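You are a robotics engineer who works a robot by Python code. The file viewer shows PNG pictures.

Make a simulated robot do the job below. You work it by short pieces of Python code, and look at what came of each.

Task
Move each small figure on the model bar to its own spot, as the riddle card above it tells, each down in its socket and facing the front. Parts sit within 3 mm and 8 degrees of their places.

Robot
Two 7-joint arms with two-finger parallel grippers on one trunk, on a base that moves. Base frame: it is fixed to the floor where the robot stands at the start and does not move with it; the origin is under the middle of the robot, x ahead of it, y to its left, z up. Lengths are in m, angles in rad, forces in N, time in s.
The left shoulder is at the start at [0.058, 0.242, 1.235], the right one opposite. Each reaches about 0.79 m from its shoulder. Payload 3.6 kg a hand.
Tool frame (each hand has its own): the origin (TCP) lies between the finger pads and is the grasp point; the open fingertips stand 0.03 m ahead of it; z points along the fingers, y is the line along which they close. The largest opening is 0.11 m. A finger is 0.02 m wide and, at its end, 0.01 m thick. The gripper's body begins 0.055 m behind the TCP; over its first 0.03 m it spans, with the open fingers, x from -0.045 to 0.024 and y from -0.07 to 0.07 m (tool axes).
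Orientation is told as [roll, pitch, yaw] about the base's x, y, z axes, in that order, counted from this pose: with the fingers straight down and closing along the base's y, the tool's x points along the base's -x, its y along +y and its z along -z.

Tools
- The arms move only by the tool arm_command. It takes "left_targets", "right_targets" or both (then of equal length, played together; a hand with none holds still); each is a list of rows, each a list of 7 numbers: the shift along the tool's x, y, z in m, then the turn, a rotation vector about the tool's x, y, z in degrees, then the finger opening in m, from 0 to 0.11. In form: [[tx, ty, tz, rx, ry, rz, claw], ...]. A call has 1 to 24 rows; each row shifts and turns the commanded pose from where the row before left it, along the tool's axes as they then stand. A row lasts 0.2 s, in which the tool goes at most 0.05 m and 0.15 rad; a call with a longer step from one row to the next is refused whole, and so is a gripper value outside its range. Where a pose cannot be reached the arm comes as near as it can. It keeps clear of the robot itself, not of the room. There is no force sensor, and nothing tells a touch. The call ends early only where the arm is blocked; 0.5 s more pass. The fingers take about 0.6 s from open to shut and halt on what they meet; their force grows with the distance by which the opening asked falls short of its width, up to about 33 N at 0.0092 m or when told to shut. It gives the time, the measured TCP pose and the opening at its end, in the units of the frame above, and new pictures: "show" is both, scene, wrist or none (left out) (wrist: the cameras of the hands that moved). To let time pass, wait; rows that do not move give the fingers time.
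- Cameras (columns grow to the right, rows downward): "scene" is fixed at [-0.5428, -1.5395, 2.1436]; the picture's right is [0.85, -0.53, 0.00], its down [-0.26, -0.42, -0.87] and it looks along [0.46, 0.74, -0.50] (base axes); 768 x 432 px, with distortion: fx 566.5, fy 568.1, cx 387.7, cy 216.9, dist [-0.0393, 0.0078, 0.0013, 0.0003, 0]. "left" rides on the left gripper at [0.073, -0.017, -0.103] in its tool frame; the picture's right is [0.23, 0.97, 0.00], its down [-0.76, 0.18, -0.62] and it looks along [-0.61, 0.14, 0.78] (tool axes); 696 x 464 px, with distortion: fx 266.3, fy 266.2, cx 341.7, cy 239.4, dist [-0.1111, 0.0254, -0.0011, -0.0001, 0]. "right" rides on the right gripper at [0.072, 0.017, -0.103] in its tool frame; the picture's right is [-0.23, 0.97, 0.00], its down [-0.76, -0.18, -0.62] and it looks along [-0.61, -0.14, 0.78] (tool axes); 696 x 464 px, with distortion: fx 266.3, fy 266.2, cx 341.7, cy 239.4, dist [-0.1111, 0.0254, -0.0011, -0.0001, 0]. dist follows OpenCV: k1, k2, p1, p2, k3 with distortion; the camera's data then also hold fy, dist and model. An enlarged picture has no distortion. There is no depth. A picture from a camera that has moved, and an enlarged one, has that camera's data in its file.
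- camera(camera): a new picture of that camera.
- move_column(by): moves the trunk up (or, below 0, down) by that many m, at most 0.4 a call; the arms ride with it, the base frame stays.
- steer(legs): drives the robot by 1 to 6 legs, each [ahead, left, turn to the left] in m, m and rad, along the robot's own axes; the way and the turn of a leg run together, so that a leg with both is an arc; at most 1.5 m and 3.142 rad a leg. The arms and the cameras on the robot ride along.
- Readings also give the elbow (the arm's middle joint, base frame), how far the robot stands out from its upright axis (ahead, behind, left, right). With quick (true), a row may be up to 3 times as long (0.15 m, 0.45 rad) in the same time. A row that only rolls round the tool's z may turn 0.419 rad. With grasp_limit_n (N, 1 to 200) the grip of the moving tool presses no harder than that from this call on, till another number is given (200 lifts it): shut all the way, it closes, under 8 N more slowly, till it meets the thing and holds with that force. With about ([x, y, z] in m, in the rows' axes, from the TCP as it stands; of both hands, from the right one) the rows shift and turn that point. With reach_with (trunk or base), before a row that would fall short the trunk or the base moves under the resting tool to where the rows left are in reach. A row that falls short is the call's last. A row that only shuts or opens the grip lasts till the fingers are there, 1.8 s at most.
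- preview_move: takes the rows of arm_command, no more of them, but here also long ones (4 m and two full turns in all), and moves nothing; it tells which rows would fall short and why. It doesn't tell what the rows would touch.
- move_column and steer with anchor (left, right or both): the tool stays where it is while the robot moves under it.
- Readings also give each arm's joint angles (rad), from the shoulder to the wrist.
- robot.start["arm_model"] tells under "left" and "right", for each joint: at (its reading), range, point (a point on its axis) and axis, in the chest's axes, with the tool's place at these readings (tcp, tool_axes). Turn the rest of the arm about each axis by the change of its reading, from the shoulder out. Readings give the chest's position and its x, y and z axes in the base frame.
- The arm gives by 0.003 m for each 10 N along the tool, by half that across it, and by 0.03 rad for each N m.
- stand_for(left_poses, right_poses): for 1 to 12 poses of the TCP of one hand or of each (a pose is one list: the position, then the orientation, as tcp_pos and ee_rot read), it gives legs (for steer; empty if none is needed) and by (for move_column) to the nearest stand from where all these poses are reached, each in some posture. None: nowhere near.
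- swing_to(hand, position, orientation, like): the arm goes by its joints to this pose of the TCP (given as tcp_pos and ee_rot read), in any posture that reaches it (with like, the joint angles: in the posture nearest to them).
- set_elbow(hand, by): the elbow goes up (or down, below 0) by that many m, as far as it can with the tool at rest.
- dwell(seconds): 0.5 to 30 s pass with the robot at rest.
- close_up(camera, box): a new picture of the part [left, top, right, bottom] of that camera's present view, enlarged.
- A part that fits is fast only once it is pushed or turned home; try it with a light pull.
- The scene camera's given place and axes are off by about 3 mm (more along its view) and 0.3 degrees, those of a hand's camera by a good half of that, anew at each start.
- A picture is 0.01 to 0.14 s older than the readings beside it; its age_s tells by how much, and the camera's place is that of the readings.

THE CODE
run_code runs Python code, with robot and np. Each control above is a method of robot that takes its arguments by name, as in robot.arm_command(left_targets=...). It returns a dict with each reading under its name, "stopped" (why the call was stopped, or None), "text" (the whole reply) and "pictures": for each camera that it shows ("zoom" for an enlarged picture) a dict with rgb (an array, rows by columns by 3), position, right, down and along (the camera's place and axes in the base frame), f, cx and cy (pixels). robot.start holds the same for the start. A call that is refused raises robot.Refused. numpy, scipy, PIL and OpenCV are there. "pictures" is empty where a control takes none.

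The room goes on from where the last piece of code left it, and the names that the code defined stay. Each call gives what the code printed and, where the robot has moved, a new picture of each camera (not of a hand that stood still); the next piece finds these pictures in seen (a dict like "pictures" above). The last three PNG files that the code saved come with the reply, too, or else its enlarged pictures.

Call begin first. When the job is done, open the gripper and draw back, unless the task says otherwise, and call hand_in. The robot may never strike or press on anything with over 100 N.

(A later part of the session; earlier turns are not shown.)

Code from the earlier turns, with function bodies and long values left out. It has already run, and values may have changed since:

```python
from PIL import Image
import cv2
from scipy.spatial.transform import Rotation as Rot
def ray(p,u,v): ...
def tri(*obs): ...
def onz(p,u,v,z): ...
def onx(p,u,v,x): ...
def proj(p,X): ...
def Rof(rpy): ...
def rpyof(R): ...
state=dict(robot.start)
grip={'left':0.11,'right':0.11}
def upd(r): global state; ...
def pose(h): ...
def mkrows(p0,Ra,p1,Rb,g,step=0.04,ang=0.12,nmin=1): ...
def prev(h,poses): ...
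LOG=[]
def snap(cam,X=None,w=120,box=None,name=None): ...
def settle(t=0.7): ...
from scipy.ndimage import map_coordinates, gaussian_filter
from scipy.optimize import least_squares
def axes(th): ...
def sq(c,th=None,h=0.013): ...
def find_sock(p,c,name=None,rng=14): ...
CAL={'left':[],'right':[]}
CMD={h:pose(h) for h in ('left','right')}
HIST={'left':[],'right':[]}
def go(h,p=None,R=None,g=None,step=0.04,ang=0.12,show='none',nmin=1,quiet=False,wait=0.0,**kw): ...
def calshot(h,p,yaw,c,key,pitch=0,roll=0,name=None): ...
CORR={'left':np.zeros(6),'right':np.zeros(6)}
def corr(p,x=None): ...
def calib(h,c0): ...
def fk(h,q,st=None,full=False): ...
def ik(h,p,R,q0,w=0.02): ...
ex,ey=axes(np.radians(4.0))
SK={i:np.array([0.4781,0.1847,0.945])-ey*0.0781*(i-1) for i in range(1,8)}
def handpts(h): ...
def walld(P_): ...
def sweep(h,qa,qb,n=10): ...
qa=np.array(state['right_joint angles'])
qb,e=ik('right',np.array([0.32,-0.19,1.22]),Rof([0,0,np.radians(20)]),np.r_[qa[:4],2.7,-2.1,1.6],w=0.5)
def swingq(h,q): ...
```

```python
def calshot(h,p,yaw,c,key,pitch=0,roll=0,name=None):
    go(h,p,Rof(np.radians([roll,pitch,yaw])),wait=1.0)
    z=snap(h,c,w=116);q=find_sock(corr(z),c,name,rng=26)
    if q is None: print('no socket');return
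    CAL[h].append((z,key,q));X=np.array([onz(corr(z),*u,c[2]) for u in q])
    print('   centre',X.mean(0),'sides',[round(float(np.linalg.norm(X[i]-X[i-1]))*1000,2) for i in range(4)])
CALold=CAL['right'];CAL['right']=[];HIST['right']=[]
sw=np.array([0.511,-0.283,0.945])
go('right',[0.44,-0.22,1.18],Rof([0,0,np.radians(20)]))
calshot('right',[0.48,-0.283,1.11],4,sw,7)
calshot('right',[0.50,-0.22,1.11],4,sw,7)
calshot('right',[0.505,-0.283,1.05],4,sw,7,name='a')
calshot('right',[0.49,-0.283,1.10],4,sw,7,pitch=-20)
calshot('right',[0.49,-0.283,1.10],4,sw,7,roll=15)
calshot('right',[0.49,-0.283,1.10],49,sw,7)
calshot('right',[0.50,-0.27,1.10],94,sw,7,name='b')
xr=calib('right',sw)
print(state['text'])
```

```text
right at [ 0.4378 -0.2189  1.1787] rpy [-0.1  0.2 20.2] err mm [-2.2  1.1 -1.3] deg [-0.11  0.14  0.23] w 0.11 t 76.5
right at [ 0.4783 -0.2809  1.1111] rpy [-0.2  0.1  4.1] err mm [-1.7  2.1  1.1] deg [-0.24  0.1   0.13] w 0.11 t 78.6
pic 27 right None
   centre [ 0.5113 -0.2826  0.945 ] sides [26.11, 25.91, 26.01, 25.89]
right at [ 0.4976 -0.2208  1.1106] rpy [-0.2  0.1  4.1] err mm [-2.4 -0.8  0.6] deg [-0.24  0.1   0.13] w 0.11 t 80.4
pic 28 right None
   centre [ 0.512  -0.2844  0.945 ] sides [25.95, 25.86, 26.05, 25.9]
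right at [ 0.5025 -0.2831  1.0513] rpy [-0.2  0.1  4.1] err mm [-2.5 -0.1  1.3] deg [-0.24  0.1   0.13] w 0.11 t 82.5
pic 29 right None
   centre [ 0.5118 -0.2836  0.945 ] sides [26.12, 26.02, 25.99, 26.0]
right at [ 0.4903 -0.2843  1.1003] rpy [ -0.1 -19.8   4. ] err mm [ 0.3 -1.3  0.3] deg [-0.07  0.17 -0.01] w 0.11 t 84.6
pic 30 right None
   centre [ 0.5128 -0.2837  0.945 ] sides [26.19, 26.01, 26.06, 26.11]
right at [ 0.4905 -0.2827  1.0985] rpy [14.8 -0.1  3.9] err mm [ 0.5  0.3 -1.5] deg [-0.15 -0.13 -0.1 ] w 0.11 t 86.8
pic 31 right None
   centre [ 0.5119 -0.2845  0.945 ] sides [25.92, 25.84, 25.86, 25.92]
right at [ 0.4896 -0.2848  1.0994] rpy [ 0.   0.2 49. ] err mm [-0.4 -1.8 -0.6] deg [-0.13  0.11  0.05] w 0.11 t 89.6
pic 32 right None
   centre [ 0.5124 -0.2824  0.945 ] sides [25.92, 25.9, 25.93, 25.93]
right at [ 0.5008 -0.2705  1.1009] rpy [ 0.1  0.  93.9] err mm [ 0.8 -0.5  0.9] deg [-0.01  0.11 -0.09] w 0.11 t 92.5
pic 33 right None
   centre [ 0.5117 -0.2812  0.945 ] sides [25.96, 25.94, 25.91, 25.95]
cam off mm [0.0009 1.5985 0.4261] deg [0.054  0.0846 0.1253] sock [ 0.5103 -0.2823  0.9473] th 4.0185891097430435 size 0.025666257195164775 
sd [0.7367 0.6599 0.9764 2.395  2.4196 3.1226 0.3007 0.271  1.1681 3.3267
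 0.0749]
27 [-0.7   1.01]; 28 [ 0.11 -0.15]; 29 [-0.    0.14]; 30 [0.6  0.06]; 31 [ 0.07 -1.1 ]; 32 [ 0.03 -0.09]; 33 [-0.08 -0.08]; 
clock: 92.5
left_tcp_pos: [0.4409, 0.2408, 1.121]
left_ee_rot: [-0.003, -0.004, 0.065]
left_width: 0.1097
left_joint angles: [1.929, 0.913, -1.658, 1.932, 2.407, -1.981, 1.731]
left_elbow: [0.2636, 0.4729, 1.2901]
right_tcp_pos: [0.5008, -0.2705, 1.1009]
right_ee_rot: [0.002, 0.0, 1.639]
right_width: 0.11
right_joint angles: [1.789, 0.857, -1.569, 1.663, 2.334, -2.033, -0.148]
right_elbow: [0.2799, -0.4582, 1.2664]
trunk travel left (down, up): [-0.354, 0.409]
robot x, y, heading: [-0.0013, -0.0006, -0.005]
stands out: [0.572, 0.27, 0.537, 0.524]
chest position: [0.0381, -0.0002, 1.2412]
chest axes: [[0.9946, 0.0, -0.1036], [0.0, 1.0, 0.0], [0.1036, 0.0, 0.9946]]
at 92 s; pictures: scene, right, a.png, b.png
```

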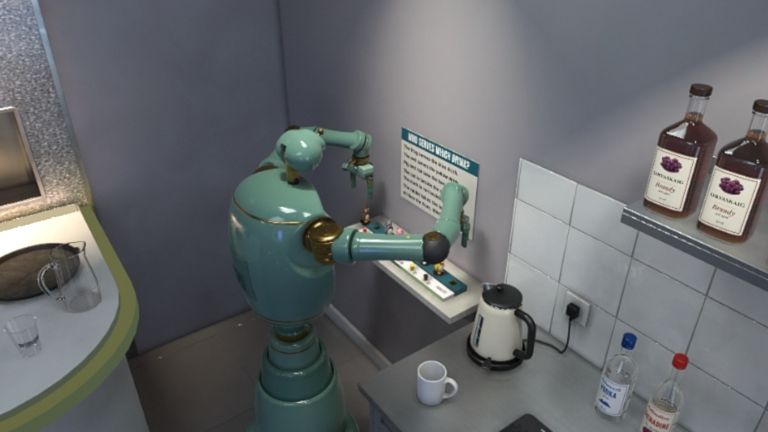

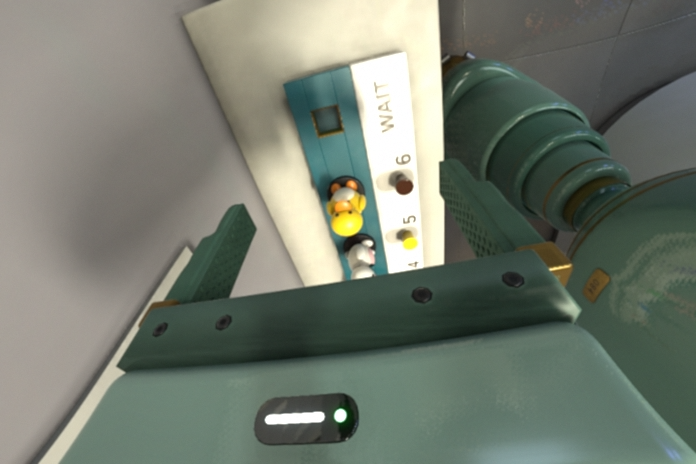

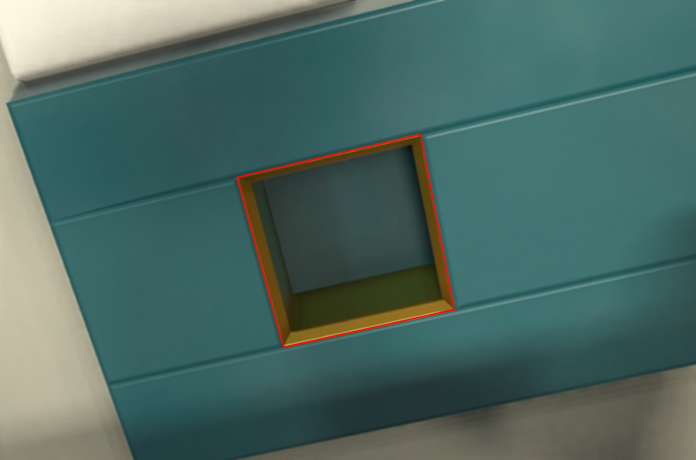

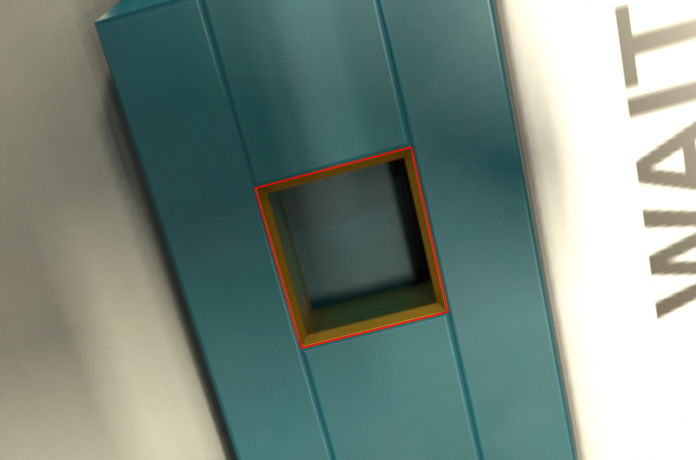

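```python
CORR['right']=xr[:6]
off=np.mean([e for e,_ in HIST['right']],0);print(off)
CMD['right']=(CMD['right'][0]+off,CMD['right'][1]);HIST['right']=[]
TH=np.radians(3.94);ex,ey=axes(TH)
SK={i:np.array([0.4781,0.1847,0.946])-ey*0.07802*(i-1) for i in range(1,8)}
ZB=0.946
def rect(p,o,a,b,ra,rb,s=5000,name=None,grid=0.01):
    # orthographic re-sampling of the picture on the plane o + u a + v b (v up)
    p=corr(p);us=np.arange(ra[0],ra[1],1/s);vs=np.arange(rb[1],rb[0],-1/s)
    U,V=np.meshgrid(us,vs);X=o+U[...,None]*a+V[...,None]*b
    uv=proj(p,X.reshape(-1,3)).reshape(*U.shape,2).astype(np.float32)
    im=cv2.remap(p['rgb'],uv[...,0],uv[...,1],cv2.INTER_LINEAR)
    if grid:
        ov=im.copy()
        for u in np.arange(np.ceil(ra[0]/grid)*grid,ra[1],grid):
            x=int(round((u-ra[0])*s));cv2.line(ov,(x,0),(x,im.shape[0]),(255,0,0) if abs(u)<1e-6 else (255,255,255),1);cv2.putText(ov,'%d'%round(u*1000),(x+2,12),0,0.4,(255,0,0))
        for v in np.arange(np.ceil(rb[0]/grid)*grid,rb[1],grid):
            y=int(round((rb[1]-v)*s));cv2.line(ov,(0,y),(im.shape[1],y),(255,0,0) if abs(v)<1e-6 else (255,255,255),1);cv2.putText(ov,'%d'%round(v*1000),(2,y-2),0,0.4,(255,0,0))
        im=cv2.addWeighted(im,0.5,ov,0.5,0)
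    if name: Image.fromarray(im).save(name+'.png')
    return im
ez=np.array([0,0,1.])
a=snap('right',SK[6]+[0,0,0.03],w=150,name='a')
zs=snap('scene',(SK[4]+SK[5])/2+[0,0,0.04],w=128,name='b')
go('right',[0.40,-0.16,1.10],Rof(np.radians([0,-35,10])),wait=0.8)
```

```text
[-0.0009 -0.0001  0.0001]
pic 34 right a
pic 35 scene b
right at [ 0.4023 -0.1604  1.0987] rpy [  0.1 -35.   10.1] err mm [ 2.3 -0.4 -1.3] deg [0.09 0.01 0.21] w 0.11 t 96.6
at 97 s; pictures: scene, right, a.png, b.png
```

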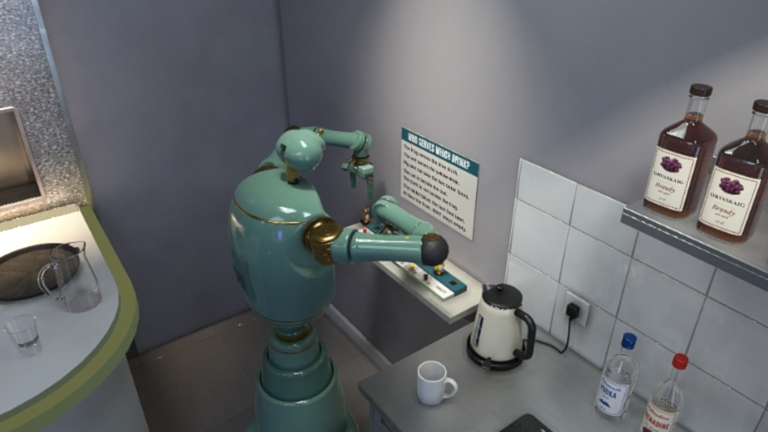

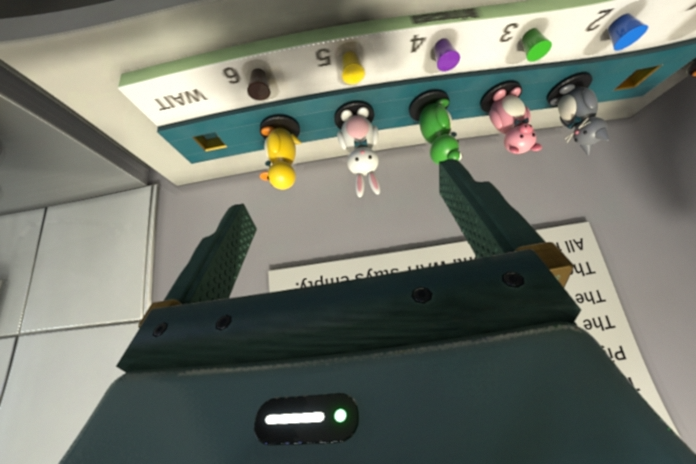

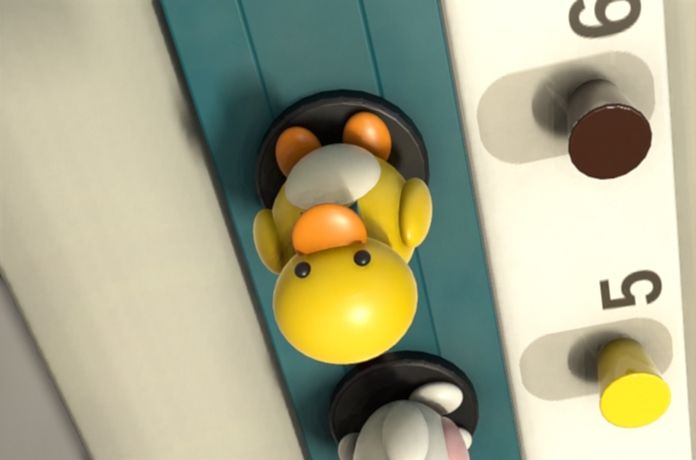

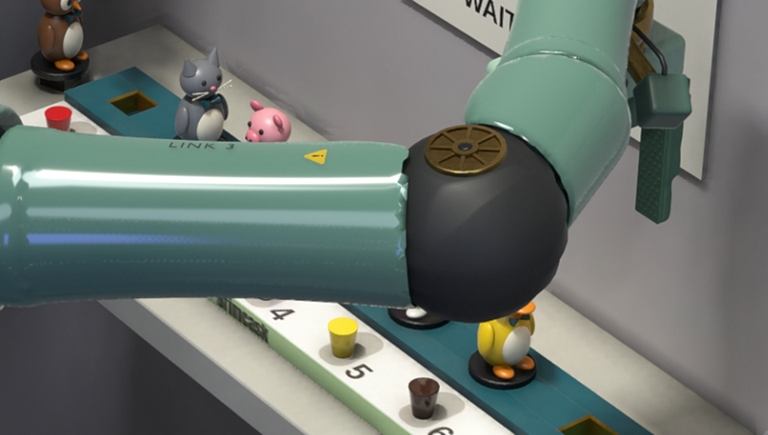

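```python
go('right',[0.40,-0.10,1.06],Rof(np.radians([0,-50,10])),wait=0.8)
z=snap('right',SK[5]+[0,0,0.04],w=290)
rect(z,SK[5],-ey,ez,(-0.11,0.11),(-0.02,0.11),s=4500,name='a')
z=snap('right',(SK[3]+SK[2])/2+[0,0,0.04],w=230)
rect(z,SK[3],-ey,ez,(-0.13,0.05),(-0.02,0.11),s=4500,name='b')
```

```text
clock: 97.2
left_tcp_pos: [0.4407, 0.2406, 1.1212]
left_ee_rot: [-0.001, -0.003, 0.061]
left_width: 0.1097
left_joint angles: [1.929, 0.913, -1.658, 1.932, 2.407, -1.983, 1.731]
left_elbow: [0.2636, 0.4729, 1.2901]
right_tcp_pos: [0.4032, -0.1507, 1.092]
right_ee_rot: [0.002, -0.647, 0.179]
right_width: 0.11
right_joint angles: [1.794, 0.862, -1.676, 2.51, 1.492, -1.742, 2.066]
right_elbow: [0.2816, -0.4625, 1.2644]
right hand out of reach, approached as far as the arm can: row 1 (row 1: joint 4 at its end (1 is at the shoulder); short by 0.012 m and 0.052 rad)
right joints allow a turn about the tool's z of: [0.873, -5.061]
trunk travel left (down, up): [-0.354, 0.409]
robot x, y, heading: [-0.0013, -0.0006, -0.005]
stands out: [0.495, 0.27, 0.537, 0.525]
chest position: [0.0378, -0.0004, 1.2412]
chest axes: [[0.9946, 0.0, -0.1033], [0.0, 1.0, 0.0002], [0.1033, -0.0002, 0.9946]]
right at [ 0.4034 -0.1505  1.092 ] rpy [  0.1 -37.1  10.3] err mm [  3.4 -50.5  32. ] deg [-2.19 12.74  0.33] w 0.11 t 98.0
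Traceback (most recent call last):
  File "code21", line 2, in <module>
    go('right',[0.40,-0.10,1.06],Rof(np.radians([0,-50,10])),wait=0.8)
    ~~^^^^^^^^^^^^^^^^^^^^^^^^^^^^^^^^^^^^^^^^^^^^^^^^^^^^^^^^^^^^^^^^
  File "code12", line 20, in go
    if bad: raise RuntimeError('move fell short')
            ^^^^^^^^^^^^^^^^^^^^^^^^^^^^^^^^^^^^^
RuntimeError: move fell short
at 98 s; pictures: scene, right
```

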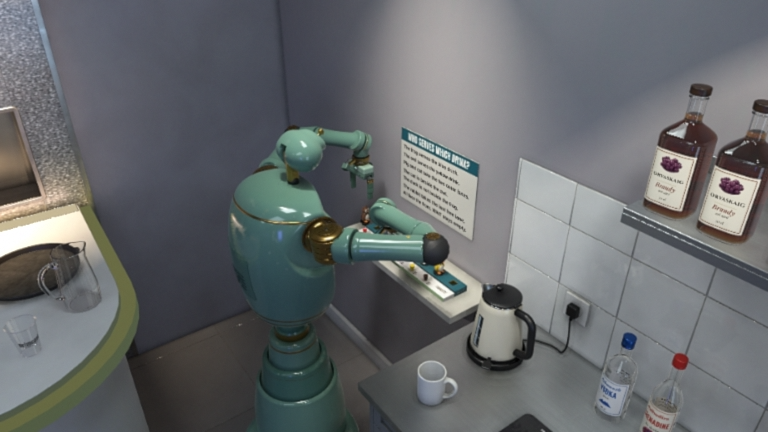

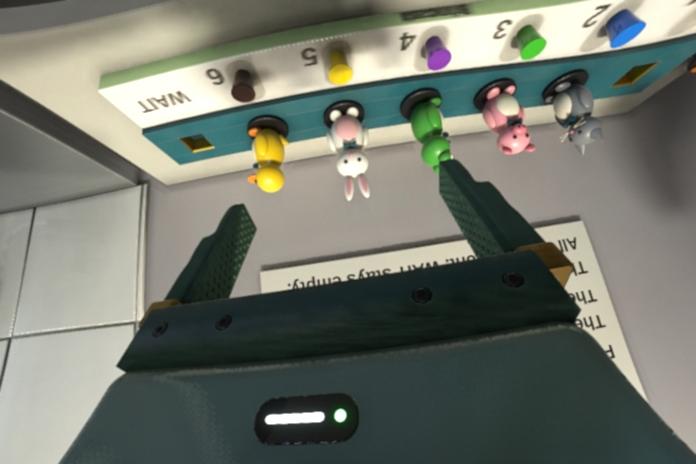

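```python
z=snap('right',SK[5]+[0,0,0.04],w=290)
rect(z,SK[5],-ey,ez,(-0.11,0.11),(-0.02,0.11),s=4500,name='a')
z=snap('right',(SK[3]+SK[2])/2+[0,0,0.04],w=200)
rect(z,SK[3],-ey,ez,(-0.13,0.05),(-0.02,0.11),s=4500,name='b')
z=snap('right',SK[5]+[0,0,0.04],w=170)
rect(z,SK[5],-ey,ez,(-0.04,0.04),(-0.02,0.10),s=7000,name='c')
```

```text
pic 36 right None
pic 37 right None
pic 38 right None
at 98 s; pictures: a.png, b.png, c.png
```

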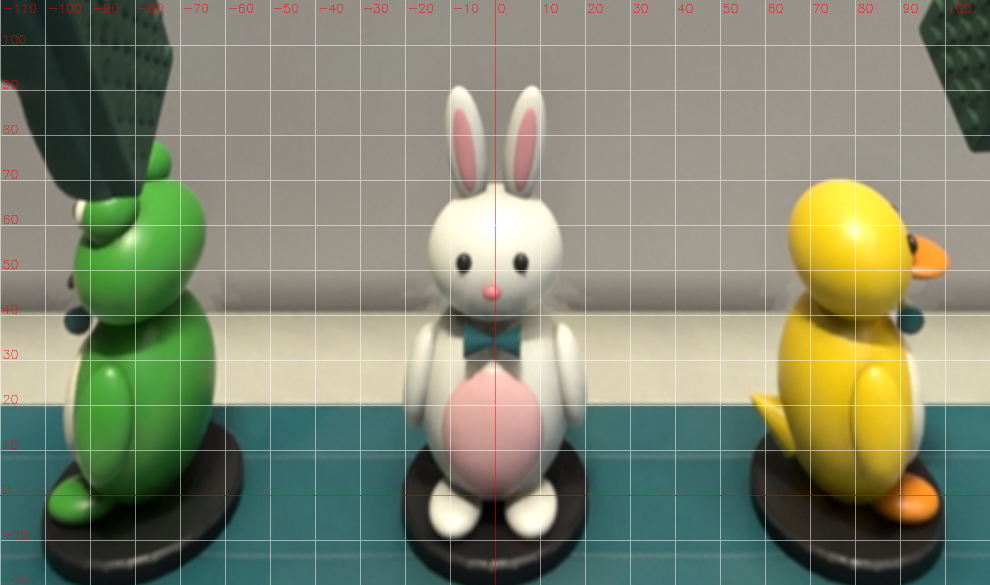

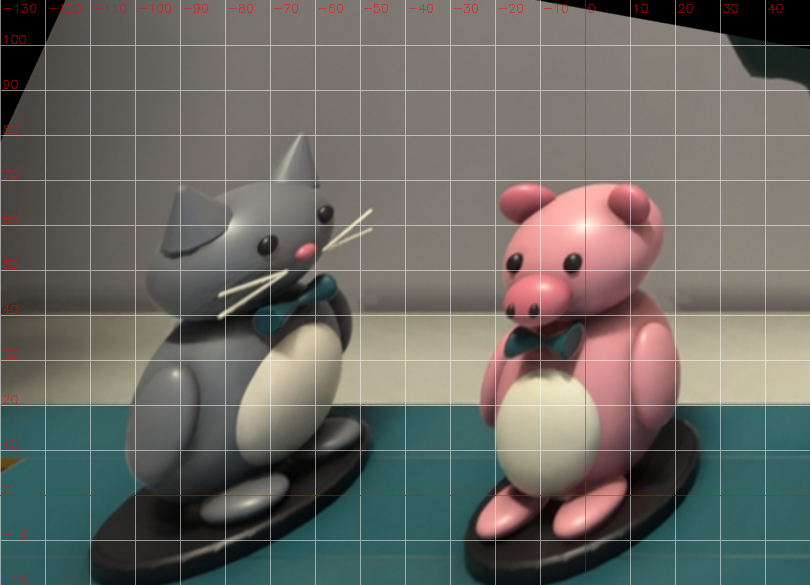

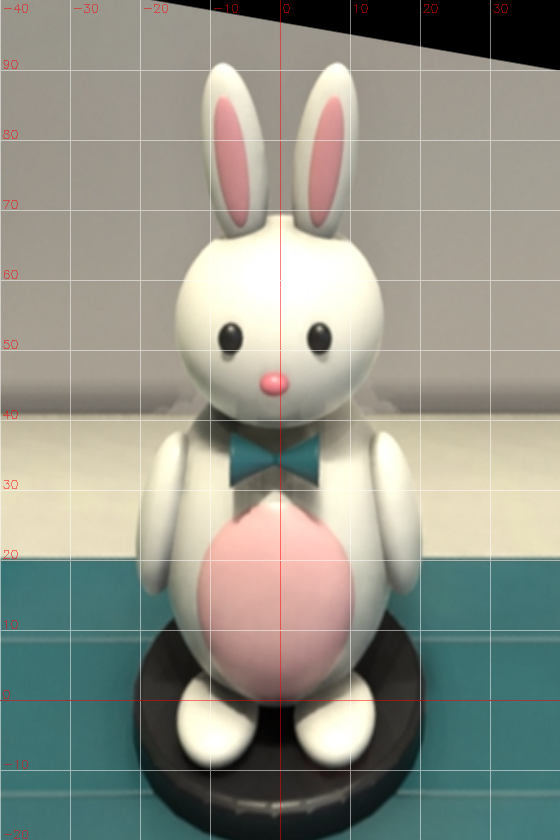

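```python
def Ry(d): return Rof([0,0,TH+np.radians(d)])
def fine(h,p,R,tol=0.0005,n=4,mask=(1,1,1),quiet=False):
    p=np.array(p,float);mask=np.array(mask)
    for i in range(n):
        pm,Rm=pose(h);e=(p-pm)*mask;er=Rot.from_matrix(R@Rm.T).as_rotvec()
        if np.abs(e).max()<tol and np.abs(er).max()<np.radians(0.4): break
        assert np.abs(e).max()<0.008, e
        pc,Rc=CMD[h]
        go(h,pc+e*0.75,Rot.from_rotvec(er*0.5).as_matrix()@Rc,wait=0.5,quiet=True)
    pm,Rm=pose(h)
    if not quiet: print(' fine',h,pm,'err',((pm-p)*1000).round(1),np.degrees(Rot.from_matrix(Rm@R.T).as_rotvec()).round(2),'cmd-meas',((CMD[h][0]-pm)*1000).round(1),'it',i)
go('right',[0.44,-0.28,1.16],Ry(0))
go('left',SK[3]+[0,0,0.17],Ry(0),g=0.062)
go('left',SK[3]+[0,0,0.12],Ry(0),wait=0.6)
fine('left',SK[3]+[0,0,0.12],Ry(0))
z=snap('left',SK[3]+[0,0,0.02],w=200,name='a')
def circ(c,r,n=60): t=np.linspace(0,2*np.pi,n);return np.array(c)+r*np.stack([np.cos(t),np.sin(t),0*t],1)
def overlay(z,polys,name,col=(255,0,0)):
    o=z['rgb'].copy()
    for X in polys: cv2.polylines(o,[(proj(corr(z),X)*16).astype(np.int32)],True,col,1,cv2.LINE_AA,4)
    Image.fromarray(o).save(name+'.png')
overlay(z,[circ(SK[3],0.02),circ(SK[3]+[0,0,0.005],0.02)],'a')
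```

```text
right at [ 0.4396 -0.2797  1.1625] rpy [-0.2 -0.5  3.4] err mm [-0.4  0.3  2.5] deg [-0.14 -0.47 -0.56] w 0.11 t 100.1
left at [0.4869 0.0311 1.1175] rpy [-0.1  0.1  3.7] err mm [-1.9  2.1  1.5] deg [-0.06  0.05 -0.27] w 0.0625 t 101.8
left at [0.4871 0.0283 1.0668] rpy [-0.1  0.   3.7] err mm [-1.7 -0.7  0.8] deg [-0.06 -0.   -0.27] w 0.0625 t 103.3
 fine left [0.488  0.0288 1.0656] err [-0.8 -0.2 -0.4] [-0.05 -0.06 -0.04] cmd-meas [ 0.6 -0.1 -0.6] it 3
pic 39 left a
at 107 s; pictures: scene, right, left, a.png
```

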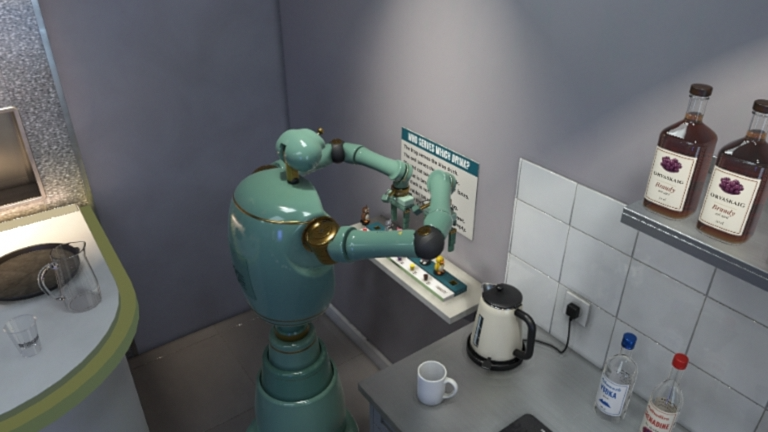

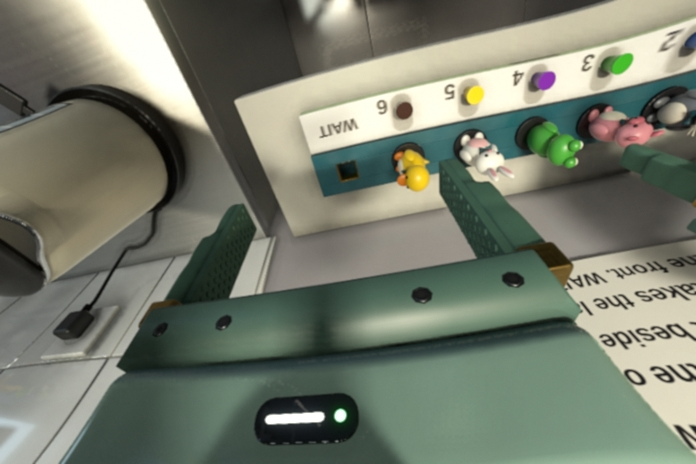

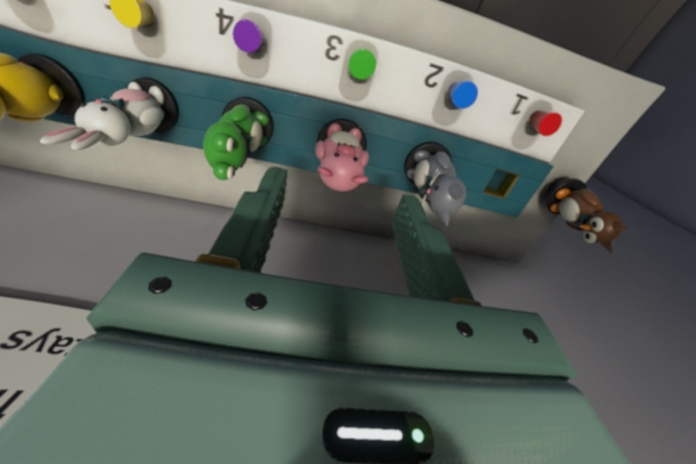

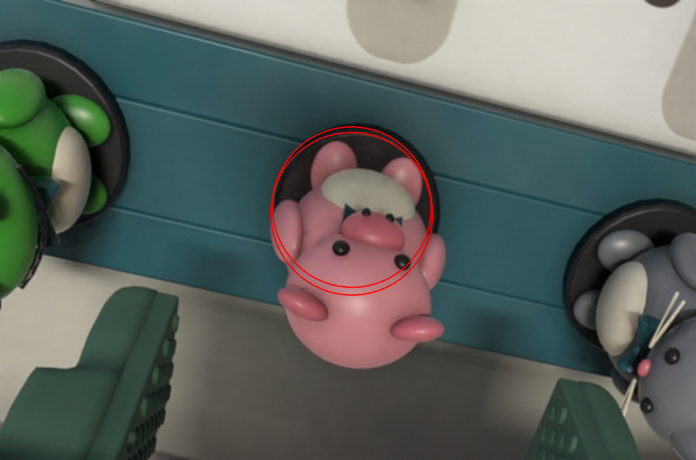

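```python
def find_disc(z,c,r=0.0205,name=None,span=70,rng=0.004):
    p=corr(z);im=gaussian_filter(z['rgb'].astype(float)[...,1]*0.6+z['rgb'].astype(float)[...,2]*0.4,0.8)
    c=np.array(c,float);d=p['position']-c;a0=np.arctan2(d[1],d[0])
    for it in range(2):
        pts=[]
        for a in a0+np.radians(np.linspace(-span,span,57)):
            u=np.array([np.cos(a),np.sin(a),0]);rs=np.arange(r-rng,r+rng,0.00005)
            uv=proj(p,c+rs[:,None]*u);v=np.log(map_coordinates(im,[uv[:,1],uv[:,0]],order=1)+8)
            g=np.gradient(gaussian_filter(v,2));k=np.argmax(g)
            pts.append((c+rs[k]*u)[:2])
        pts=np.array(pts)
        s=least_squares(lambda x:np.r_[(np.linalg.norm(pts-x[:2],axis=1)-x[2])*1000],[c[0],c[1],r],loss='cauchy',f_scale=0.15,x_scale=0.001)
        s2=least_squares(lambda x:(np.linalg.norm(pts-x[:2],axis=1)-RD)*1000,[c[0],c[1]],loss='cauchy',f_scale=0.15,x_scale=0.001)
        c=np.r_[s2.x,c[2]];rng=0.002
    print('  disc free',s.x,'fixed r',c,'inl',int((np.abs(s.fun)<0.25).sum()))
    if name: overlay(z,[circ(c,RD)],name)
    return c
RD=0.0208
find_disc(z,SK[3]+[0,0,0.001])
G=0.040
t=SK[3]+ey*0.0005
go('left',t+[0,0,0.08]+(CMD['left'][0]-pose('left')[0]),Ry(0),step=0.02)
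go('left',t+[0,0,G],Ry(0),step=0.015,wait=0.6)
fine('left',t+[0,0,G],Ry(0))
z=snap('left',SK[3]+[0,0,0.02],w=260,name='a')
find_disc(z,SK[3]+[0,0,0.001],name='a')
zr=snap('right',SK[3]+[0,0,0.03],w=140,name='b')
```

```text
disc free [0.4879 0.0301 0.0204] fixed r [0.4883 0.0302 0.947 ] inl 57
left at [0.491  0.0311 1.025 ] rpy [-0.1  0.1  4. ] err mm [ 1.6  1.6 -0.4] deg [-0.06  0.05  0.01] w 0.0625 t 108.1
left at [0.4902 0.0295 0.9856] rpy [-0.1 -0.1  3.9] err mm [ 1.4 -0.  -0.4] deg [-0.05 -0.06 -0.04] w 0.0625 t 109.7
 fine left [0.4887 0.0304 0.9841] err [-0.1  0.9 -1.9] [-0.05 -0.06  0.01] cmd-meas [-0.7 -0.9  0.8] it 3
pic 40 left a
  disc free [0.4886 0.0289 0.0204] fixed r [0.4891 0.029  0.947 ] inl 57
pic 41 right b
at 114 s; pictures: scene, left, a.png, b.png
```

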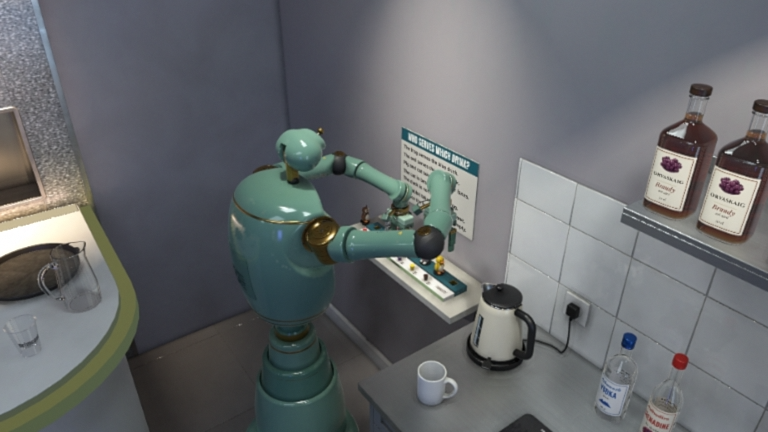

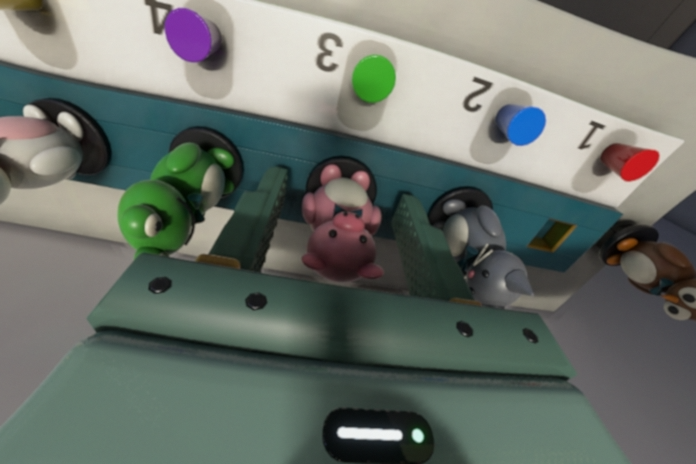

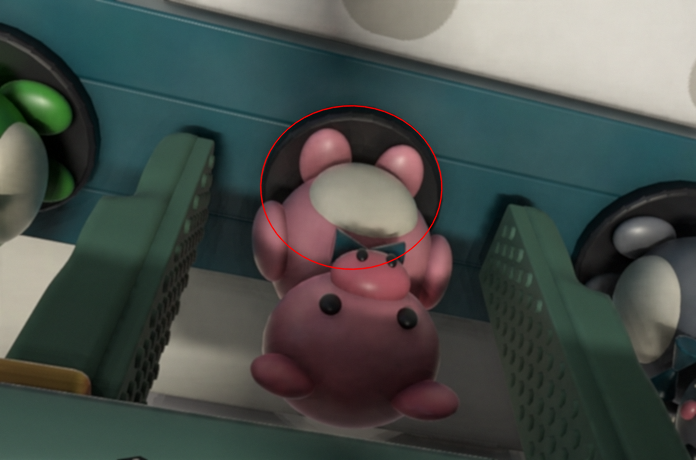

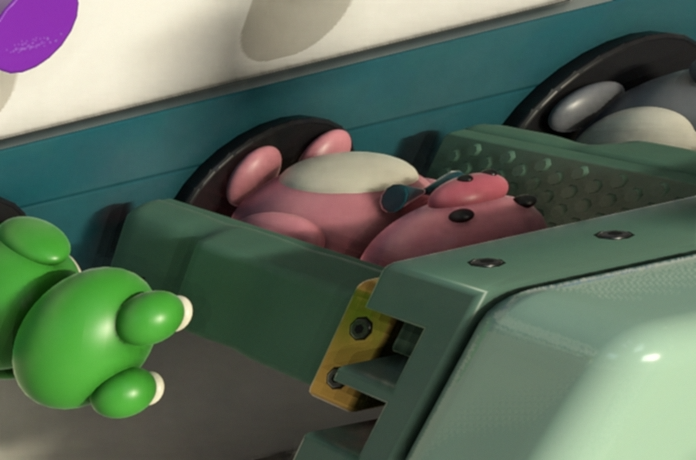

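```python
RD=0.0204
def nudge(h,d,wait=0.5,**kw): return go(h,CMD[h][0]+np.array(d),wait=wait,**kw)
def inhand(h,c): p,R=pose(h);return R.T@(c-p)
def setgrip(h,g,lim=None,wait=0.5):
    grip[h]=g;kw={} if lim is None else {'grasp_limit_n':lim}
    r=upd(robot.arm_command(**{h+'_targets':[[0,0,0,0,0,0,float(g)]]},show='none',**kw));settle(wait)
    print(h,'width',state[h+'_width'],'at',pose(h)[0],'cmd-meas',((CMD[h][0]-pose(h)[0])*1000).round(1))
nudge('left',[0.0005,-0.0007,0.001])
setgrip('left',0.048)
setgrip('left',0.0,lim=16,wait=0.8)
z=snap('left',box=[212,110,472,283]);ref=z
c=find_disc(z,SK[3]+[0,0,0.001],name='a');print('in hand',inhand('left',c))
print(state['text'])
```

```text
left at [0.4887 0.0308 0.9867] rpy [-0.1 -0.1  4. ] err mm [0.2 2.  0.8] deg [-0.16 -0.18 -0.05] w 0.0625 t 115.1
left width 0.0483 at [0.4887 0.0287 0.9871] cmd-meas [-0.2  0.1 -1.2]
left width 0.0392 at [0.4888 0.0288 0.9866] cmd-meas [-0.3  0.  -0.7]
pic 42 left None
  disc free [0.4888 0.0301 0.0204] fixed r [0.4888 0.0301 0.947 ] inl 53
in hand [-0.0001  0.0012  0.0396]
clock: 117.9
left_tcp_pos: [0.4888, 0.0288, 0.9866]
left_ee_rot: [0.001, 0.001, 0.068]
left_width: 0.0392
left_joint angles: [1.627, 0.241, -1.714, 1.464, 2.059, -1.695, 1.815]
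left_elbow: [0.366, 0.2875, 1.222]
right_tcp_pos: [0.4396, -0.2798, 1.1624]
right_ee_rot: [-0.003, -0.008, 0.059]
right_width: 0.11
right_joint angles: [2.056, 0.984, -1.695, 1.888, 2.532, -2.082, 1.552]
right_elbow: [0.2394, -0.4841, 1.3145]
trunk travel left (down, up): [-0.357, 0.407]
robot x, y, heading: [-0.0013, -0.0006, -0.005]
stands out: [0.543, 0.27, 0.353, 0.554]
chest position: [0.0364, 0.0013, 1.2425]
chest axes: [[0.9948, 0.0, -0.102], [0.0, 1.0, 0.0001], [0.102, -0.0001, 0.9948]]
at 118 s; pictures: scene, left, a.png
```

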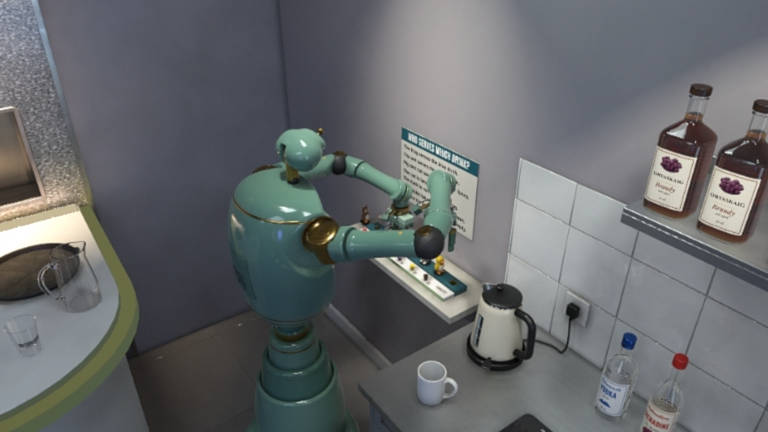

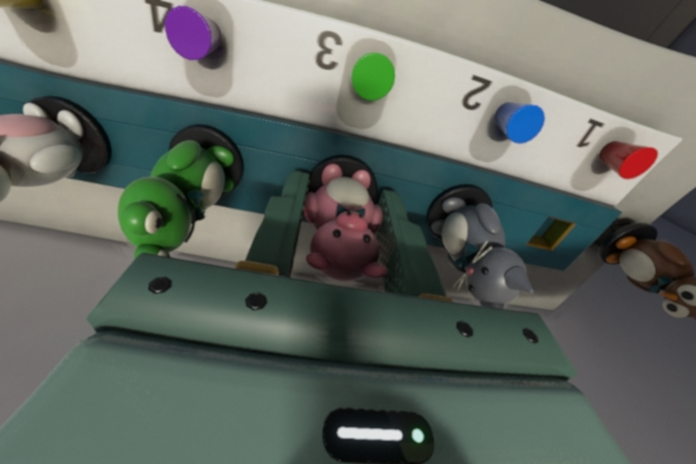

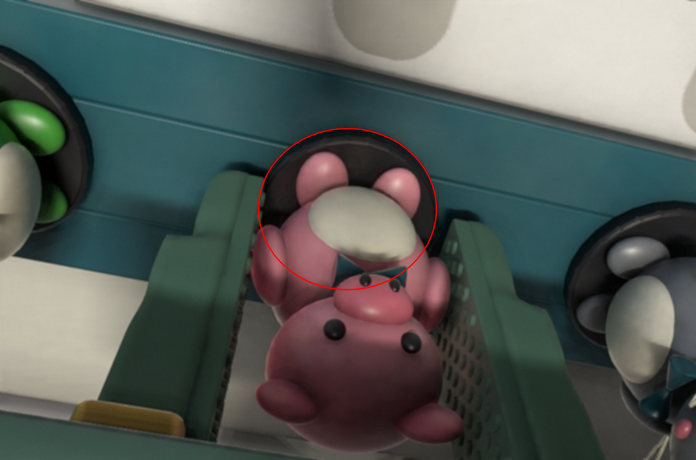

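```python
HB={'left':[212,110,472,283],'right':[212,110,472,283]}
def held(h,g0,name=None):
    z=snap(h,box=HB[h]);p,R=pose(h)
    c=find_disc(z,p+R@g0,name=name);ih=inhand(h,c);print('  in hand mm',(ih*1000).round(2),'was',(g0*1000).round(2),'w',state[h+'_width'])
    return z,ih
g0=inhand('left',c)
nudge('left',[0,0,0.008],step=0.004)
nudge('left',[0,0,0.022],step=0.008)
z,ih=held('left',g0,'a')
zr=snap('right',SK[3]+[0,0,0.03],w=140,name='b')
```

```text
left at [0.4874 0.0299 0.995 ] rpy [-0.1 -0.1  4. ] err mm [-1.1  1.1  1.1] deg [-0.16 -0.18 -0.05] w 0.0392 t 119.9
left at [0.4885 0.029  1.0159] rpy [-0.1  0.1  4. ] err mm [0.  0.2 0. ] deg [-0.17 -0.07 -0.05] w 0.0392 t 121.4
pic 43 left None
  disc free [0.4885 0.03   0.021 ] fixed r [0.4878 0.0299 0.9763] inl 47
  in hand mm [ 0.55  1.02 39.6 ] was [-0.14  1.23 39.6 ] w 0.0392
pic 44 right b
at 121 s; pictures: scene, left, a.png, b.png
```

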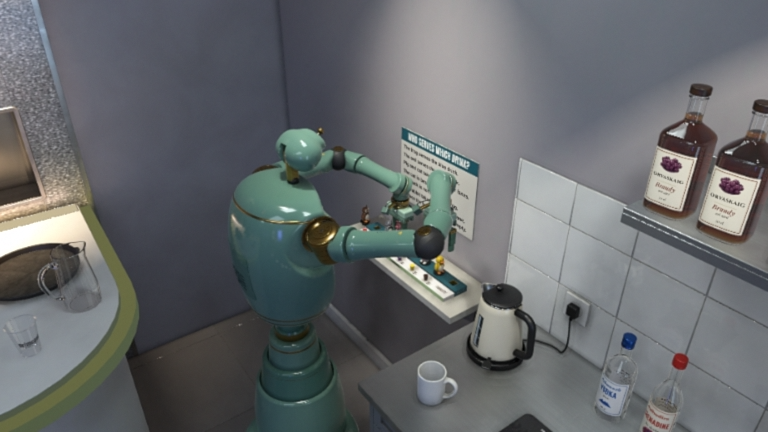

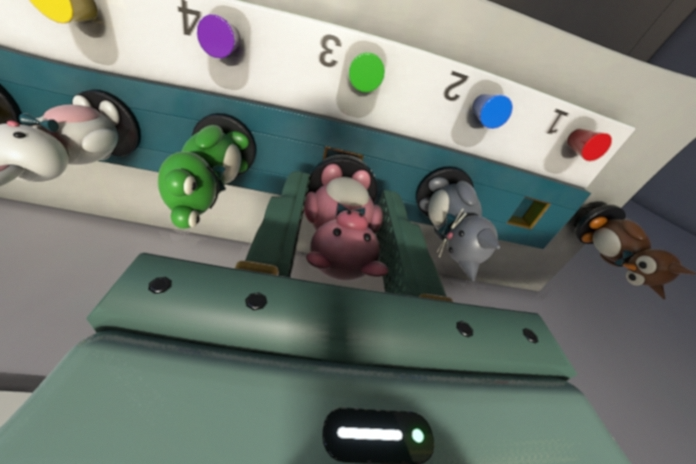

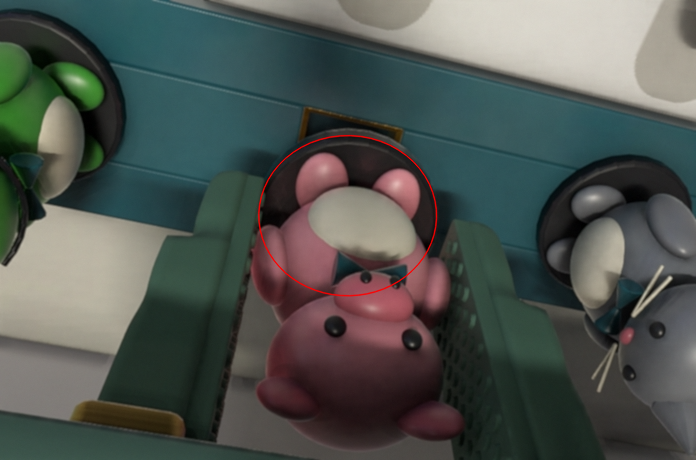

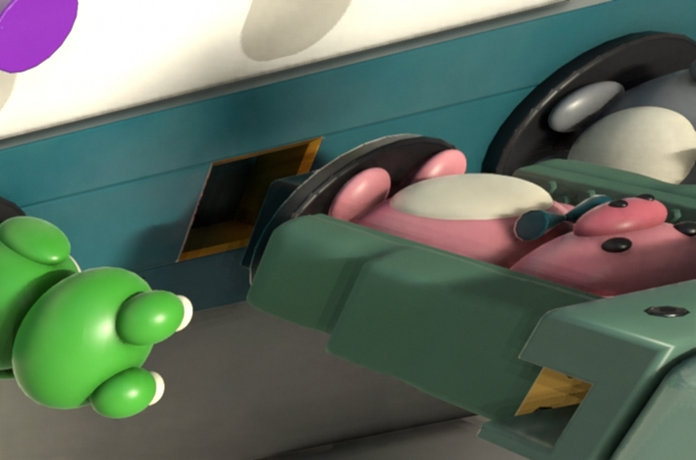

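```python
def part_sock(z,c,name=None,dc=None,h=0.01295,rng=0.004):
    # socket centre from the visible parts of its outer gold edge; dc = centre of the held disc
    p=corr(z);im=z['rgb'].astype(float);s=gaussian_filter((im[...,0]-im[...,2])/(im[...,0]+im[...,2]+10),0.7)
    c=np.array(c,float);res={}
    def hidden(X):
        if dc is None: return False
        o=p['position']
        for zz in (dc[2],dc[2]+0.004):
            Y=o+(X-o)*(zz-o[2])/(X[2]-o[2])
            if np.linalg.norm((Y-dc)[:2])<RD+0.001: return True
        return False
    for k,(n,t) in {'f':(-ex,ey),'b':(ex,ey),'l':(ey,ex),'r':(-ey,ex)}.items():
        ds=[]
        for f in np.linspace(-0.0115,0.0115,47):
            m=c+n*h+t*f
            if hidden(m) or hidden(m-n*0.0015): continue
            rs=np.arange(rng,-rng,-0.00005);uv=proj(p,m+rs[:,None]*n);v=map_coordinates(s,[uv[:,1],uv[:,0]],order=1)
            lo=np.median(v[:8]);hi=v.max()
            if hi-lo<0.25 or lo>-0.1: continue
            kk=np.argmax(v>(lo+hi)/2)
            if kk>0: ds.append(rs[kk])
        if len(ds)>=3: res[k]=(np.median(ds),len(ds))
    dx=[sg*res[k][0] for k,sg in(('f',-1),('b',1)) if k in res];dy=[sg*res[k][0] for k,sg in(('l',1),('r',-1)) if k in res]
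    print('  edges',{k:(round(v[0]*1000,2),v[1]) for k,v in res.items()})
    c2=c+ex*(np.mean(dx) if dx else 0)+ey*(np.mean(dy) if dy else 0)
    if name: overlay(z,[sq(c2,h=h)]+([circ(dc,RD)] if dc is not None else []),name)
    print('  socket',c2,'shift',((c2-c)*1000).round(2),'' if dx and dy else 'INCOMPLETE')
    return c2
def aim(h,c,g0,R,hgt):
    # TCP that puts the held disc (tool offset g0) hgt above its seat at socket c
    return np.array(c)+[0,0,0.001+hgt]-R@g0
def disc_now(h,g0): p,R=pose(h);return p+R@g0
go('left',aim('left',SK[3],g0,Ry(0),0.11),Ry(0),step=0.025)
go('left',aim('left',SK[1],g0,Ry(0),0.11),Ry(0),step=0.03,wait=0.6)
z=snap('left',box=[212,60,472,233]);c1=part_sock(z,SK[1],'a',disc_now('left',g0))
go('left',aim('left',SK[1],g0,Ry(0),0.035),Ry(0),step=0.015,wait=0.8)
z=snap('left',box=HB['left']);c1=part_sock(z,SK[1],'b',disc_now('left',g0))
print('disc - socket',((disc_now('left',g0)-c1)*1000).round(2))
```

```text
left at [0.4885 0.0289 1.0972] rpy [-0.1  0.1  3.9] err mm [-0.3  1.1  0.6] deg [-0.06  0.05 -0.04] w 0.0392 t 122.8
left at [0.4794 0.1833 1.0978] rpy [-0.1  0.1  4. ] err mm [ 1.4 -0.2  1.2] deg [-0.06  0.05  0.01] w 0.0392 t 125.1
pic 45 left None
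  edges {'f': (np.float64(0.1), 47), 'b': (np.float64(0.05), 47), 'l': (np.float64(-0.5), 47), 'r': (np.float64(0.4), 47)}
  socket [0.4781 0.1842 0.946 ] shift [ 0.01 -0.45  0.  ] 
left at [0.4776 0.1825 1.0229] rpy [-0.1  0.1  3.9] err mm [-0.4 -1.   1.3] deg [-0.06  0.05 -0.04] w 0.0392 t 127.3
pic 46 left None
  edges {'f': (np.float64(-0.65), 47), 'l': (np.float64(-0.05), 8), 'r': (np.float64(-0.15), 14)}
  socket [0.4787 0.1848 0.946 ] shift [0.65 0.09 0.  ] 
disc - socket [-1.12 -1.1  37.3 ]
at 127 s; pictures: scene, left, a.png, b.png
```

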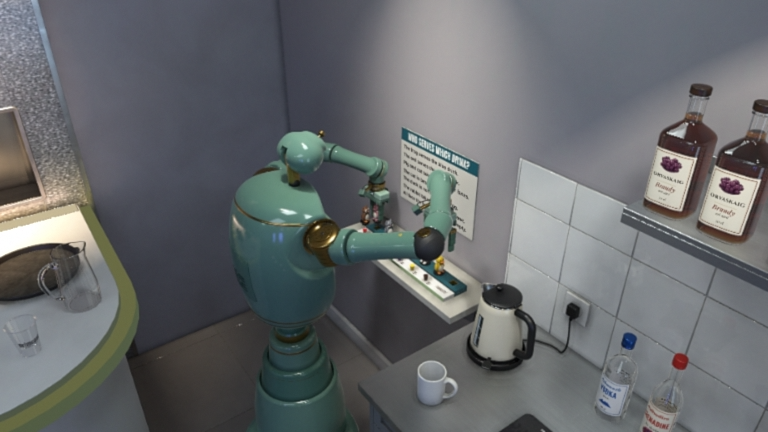

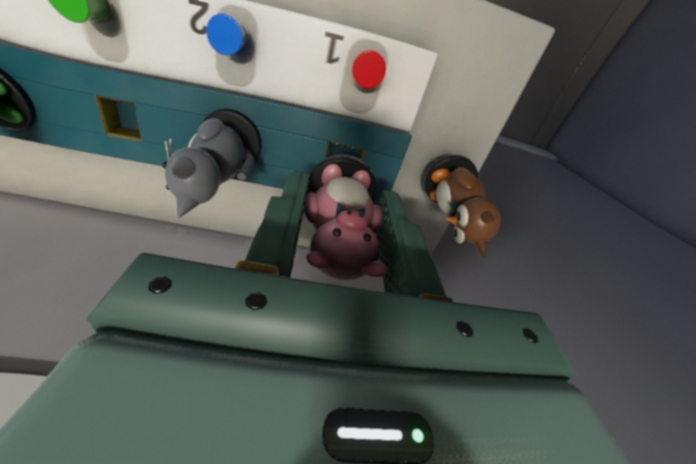

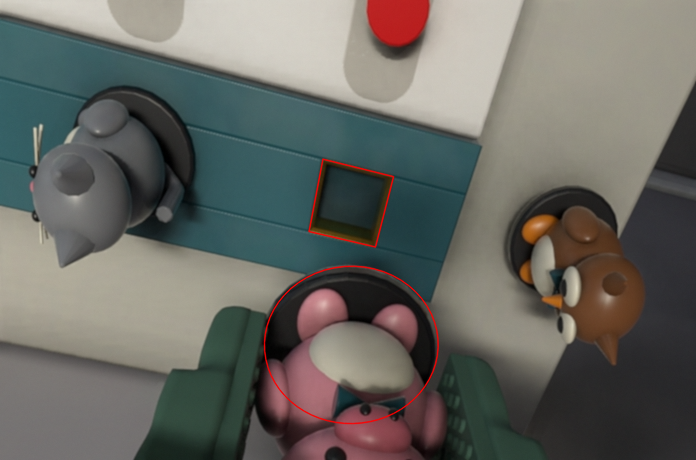

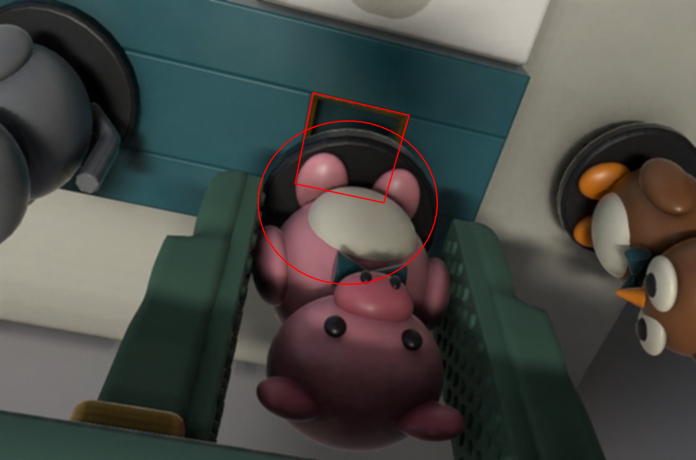

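```python
for i in (40,42,43,45,46):
    p=LOG[i];C=np.stack([p['right'],p['down'],p['along']],1)
    print(i,p['R'].T@(p['position']-p['tcp']),np.degrees(Rot.from_matrix(p['R'].T@C).as_rotvec()).round(2),p['cx'],p['cy'])
r=robot.close_up(camera='left',box=HB['left']);print(r.keys())
for i in range(8):
    r=settle(0.5);print(r['clock'],pose('left')[0],r['left_ee_rot'],r['chest position'],r['left_elbow'])
```

```text
40 [ 0.0736 -0.0178 -0.1056] [-32.4  -25.73  73.67] 352.5 319.3
42 [ 0.0732 -0.0154 -0.1036] [-32.45 -25.85  73.52] 346.9 345.3
43 [ 0.0749 -0.0158 -0.103 ] [-32.37 -25.78  73.69] 346.9 345.3
45 [ 0.0726 -0.0163 -0.1028] [-32.41 -25.69  73.7 ] 346.9 475.5
46 [ 0.0716 -0.0154 -0.1036] [-32.55 -25.76  73.58] 346.9 345.3
dict_keys(['stopped', 'text', '2.54 times; it has an f, cx and cy of its own', 'pictures'])
127.8 [0.4776 0.1825 1.0229] [-0.001, 0.001, 0.068] [0.0401, 0.0002, 1.2338] [0.316, 0.4202, 1.241]
128.3 [0.4776 0.1825 1.0229] [-0.001, 0.001, 0.068] [0.0401, 0.0002, 1.2338] [0.316, 0.4202, 1.241]
128.8 [0.4776 0.1825 1.0229] [-0.001, 0.001, 0.068] [0.0401, 0.0002, 1.2338] [0.316, 0.4202, 1.241]
129.3 [0.4776 0.1825 1.0229] [-0.001, 0.001, 0.068] [0.0401, 0.0002, 1.2338] [0.316, 0.4202, 1.241]
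129.9 [0.4776 0.1825 1.0229] [-0.001, 0.001, 0.068] [0.0401, 0.0002, 1.2338] [0.316, 0.4202, 1.241]
130.4 [0.4776 0.1825 1.0229] [-0.001, 0.001, 0.068] [0.0401, 0.0002, 1.2338] [0.316, 0.4202, 1.241]
130.9 [0.4776 0.1825 1.0229] [-0.001, 0.001, 0.068] [0.0401, 0.0002, 1.2338] [0.316, 0.4202, 1.241]
131.4 [0.4776 0.1825 1.0229] [-0.001, 0.001, 0.068] [0.0401, 0.0002, 1.2338] [0.316, 0.4202, 1.241]
at 131 s; pictures: scene, 236_zoom.png
```

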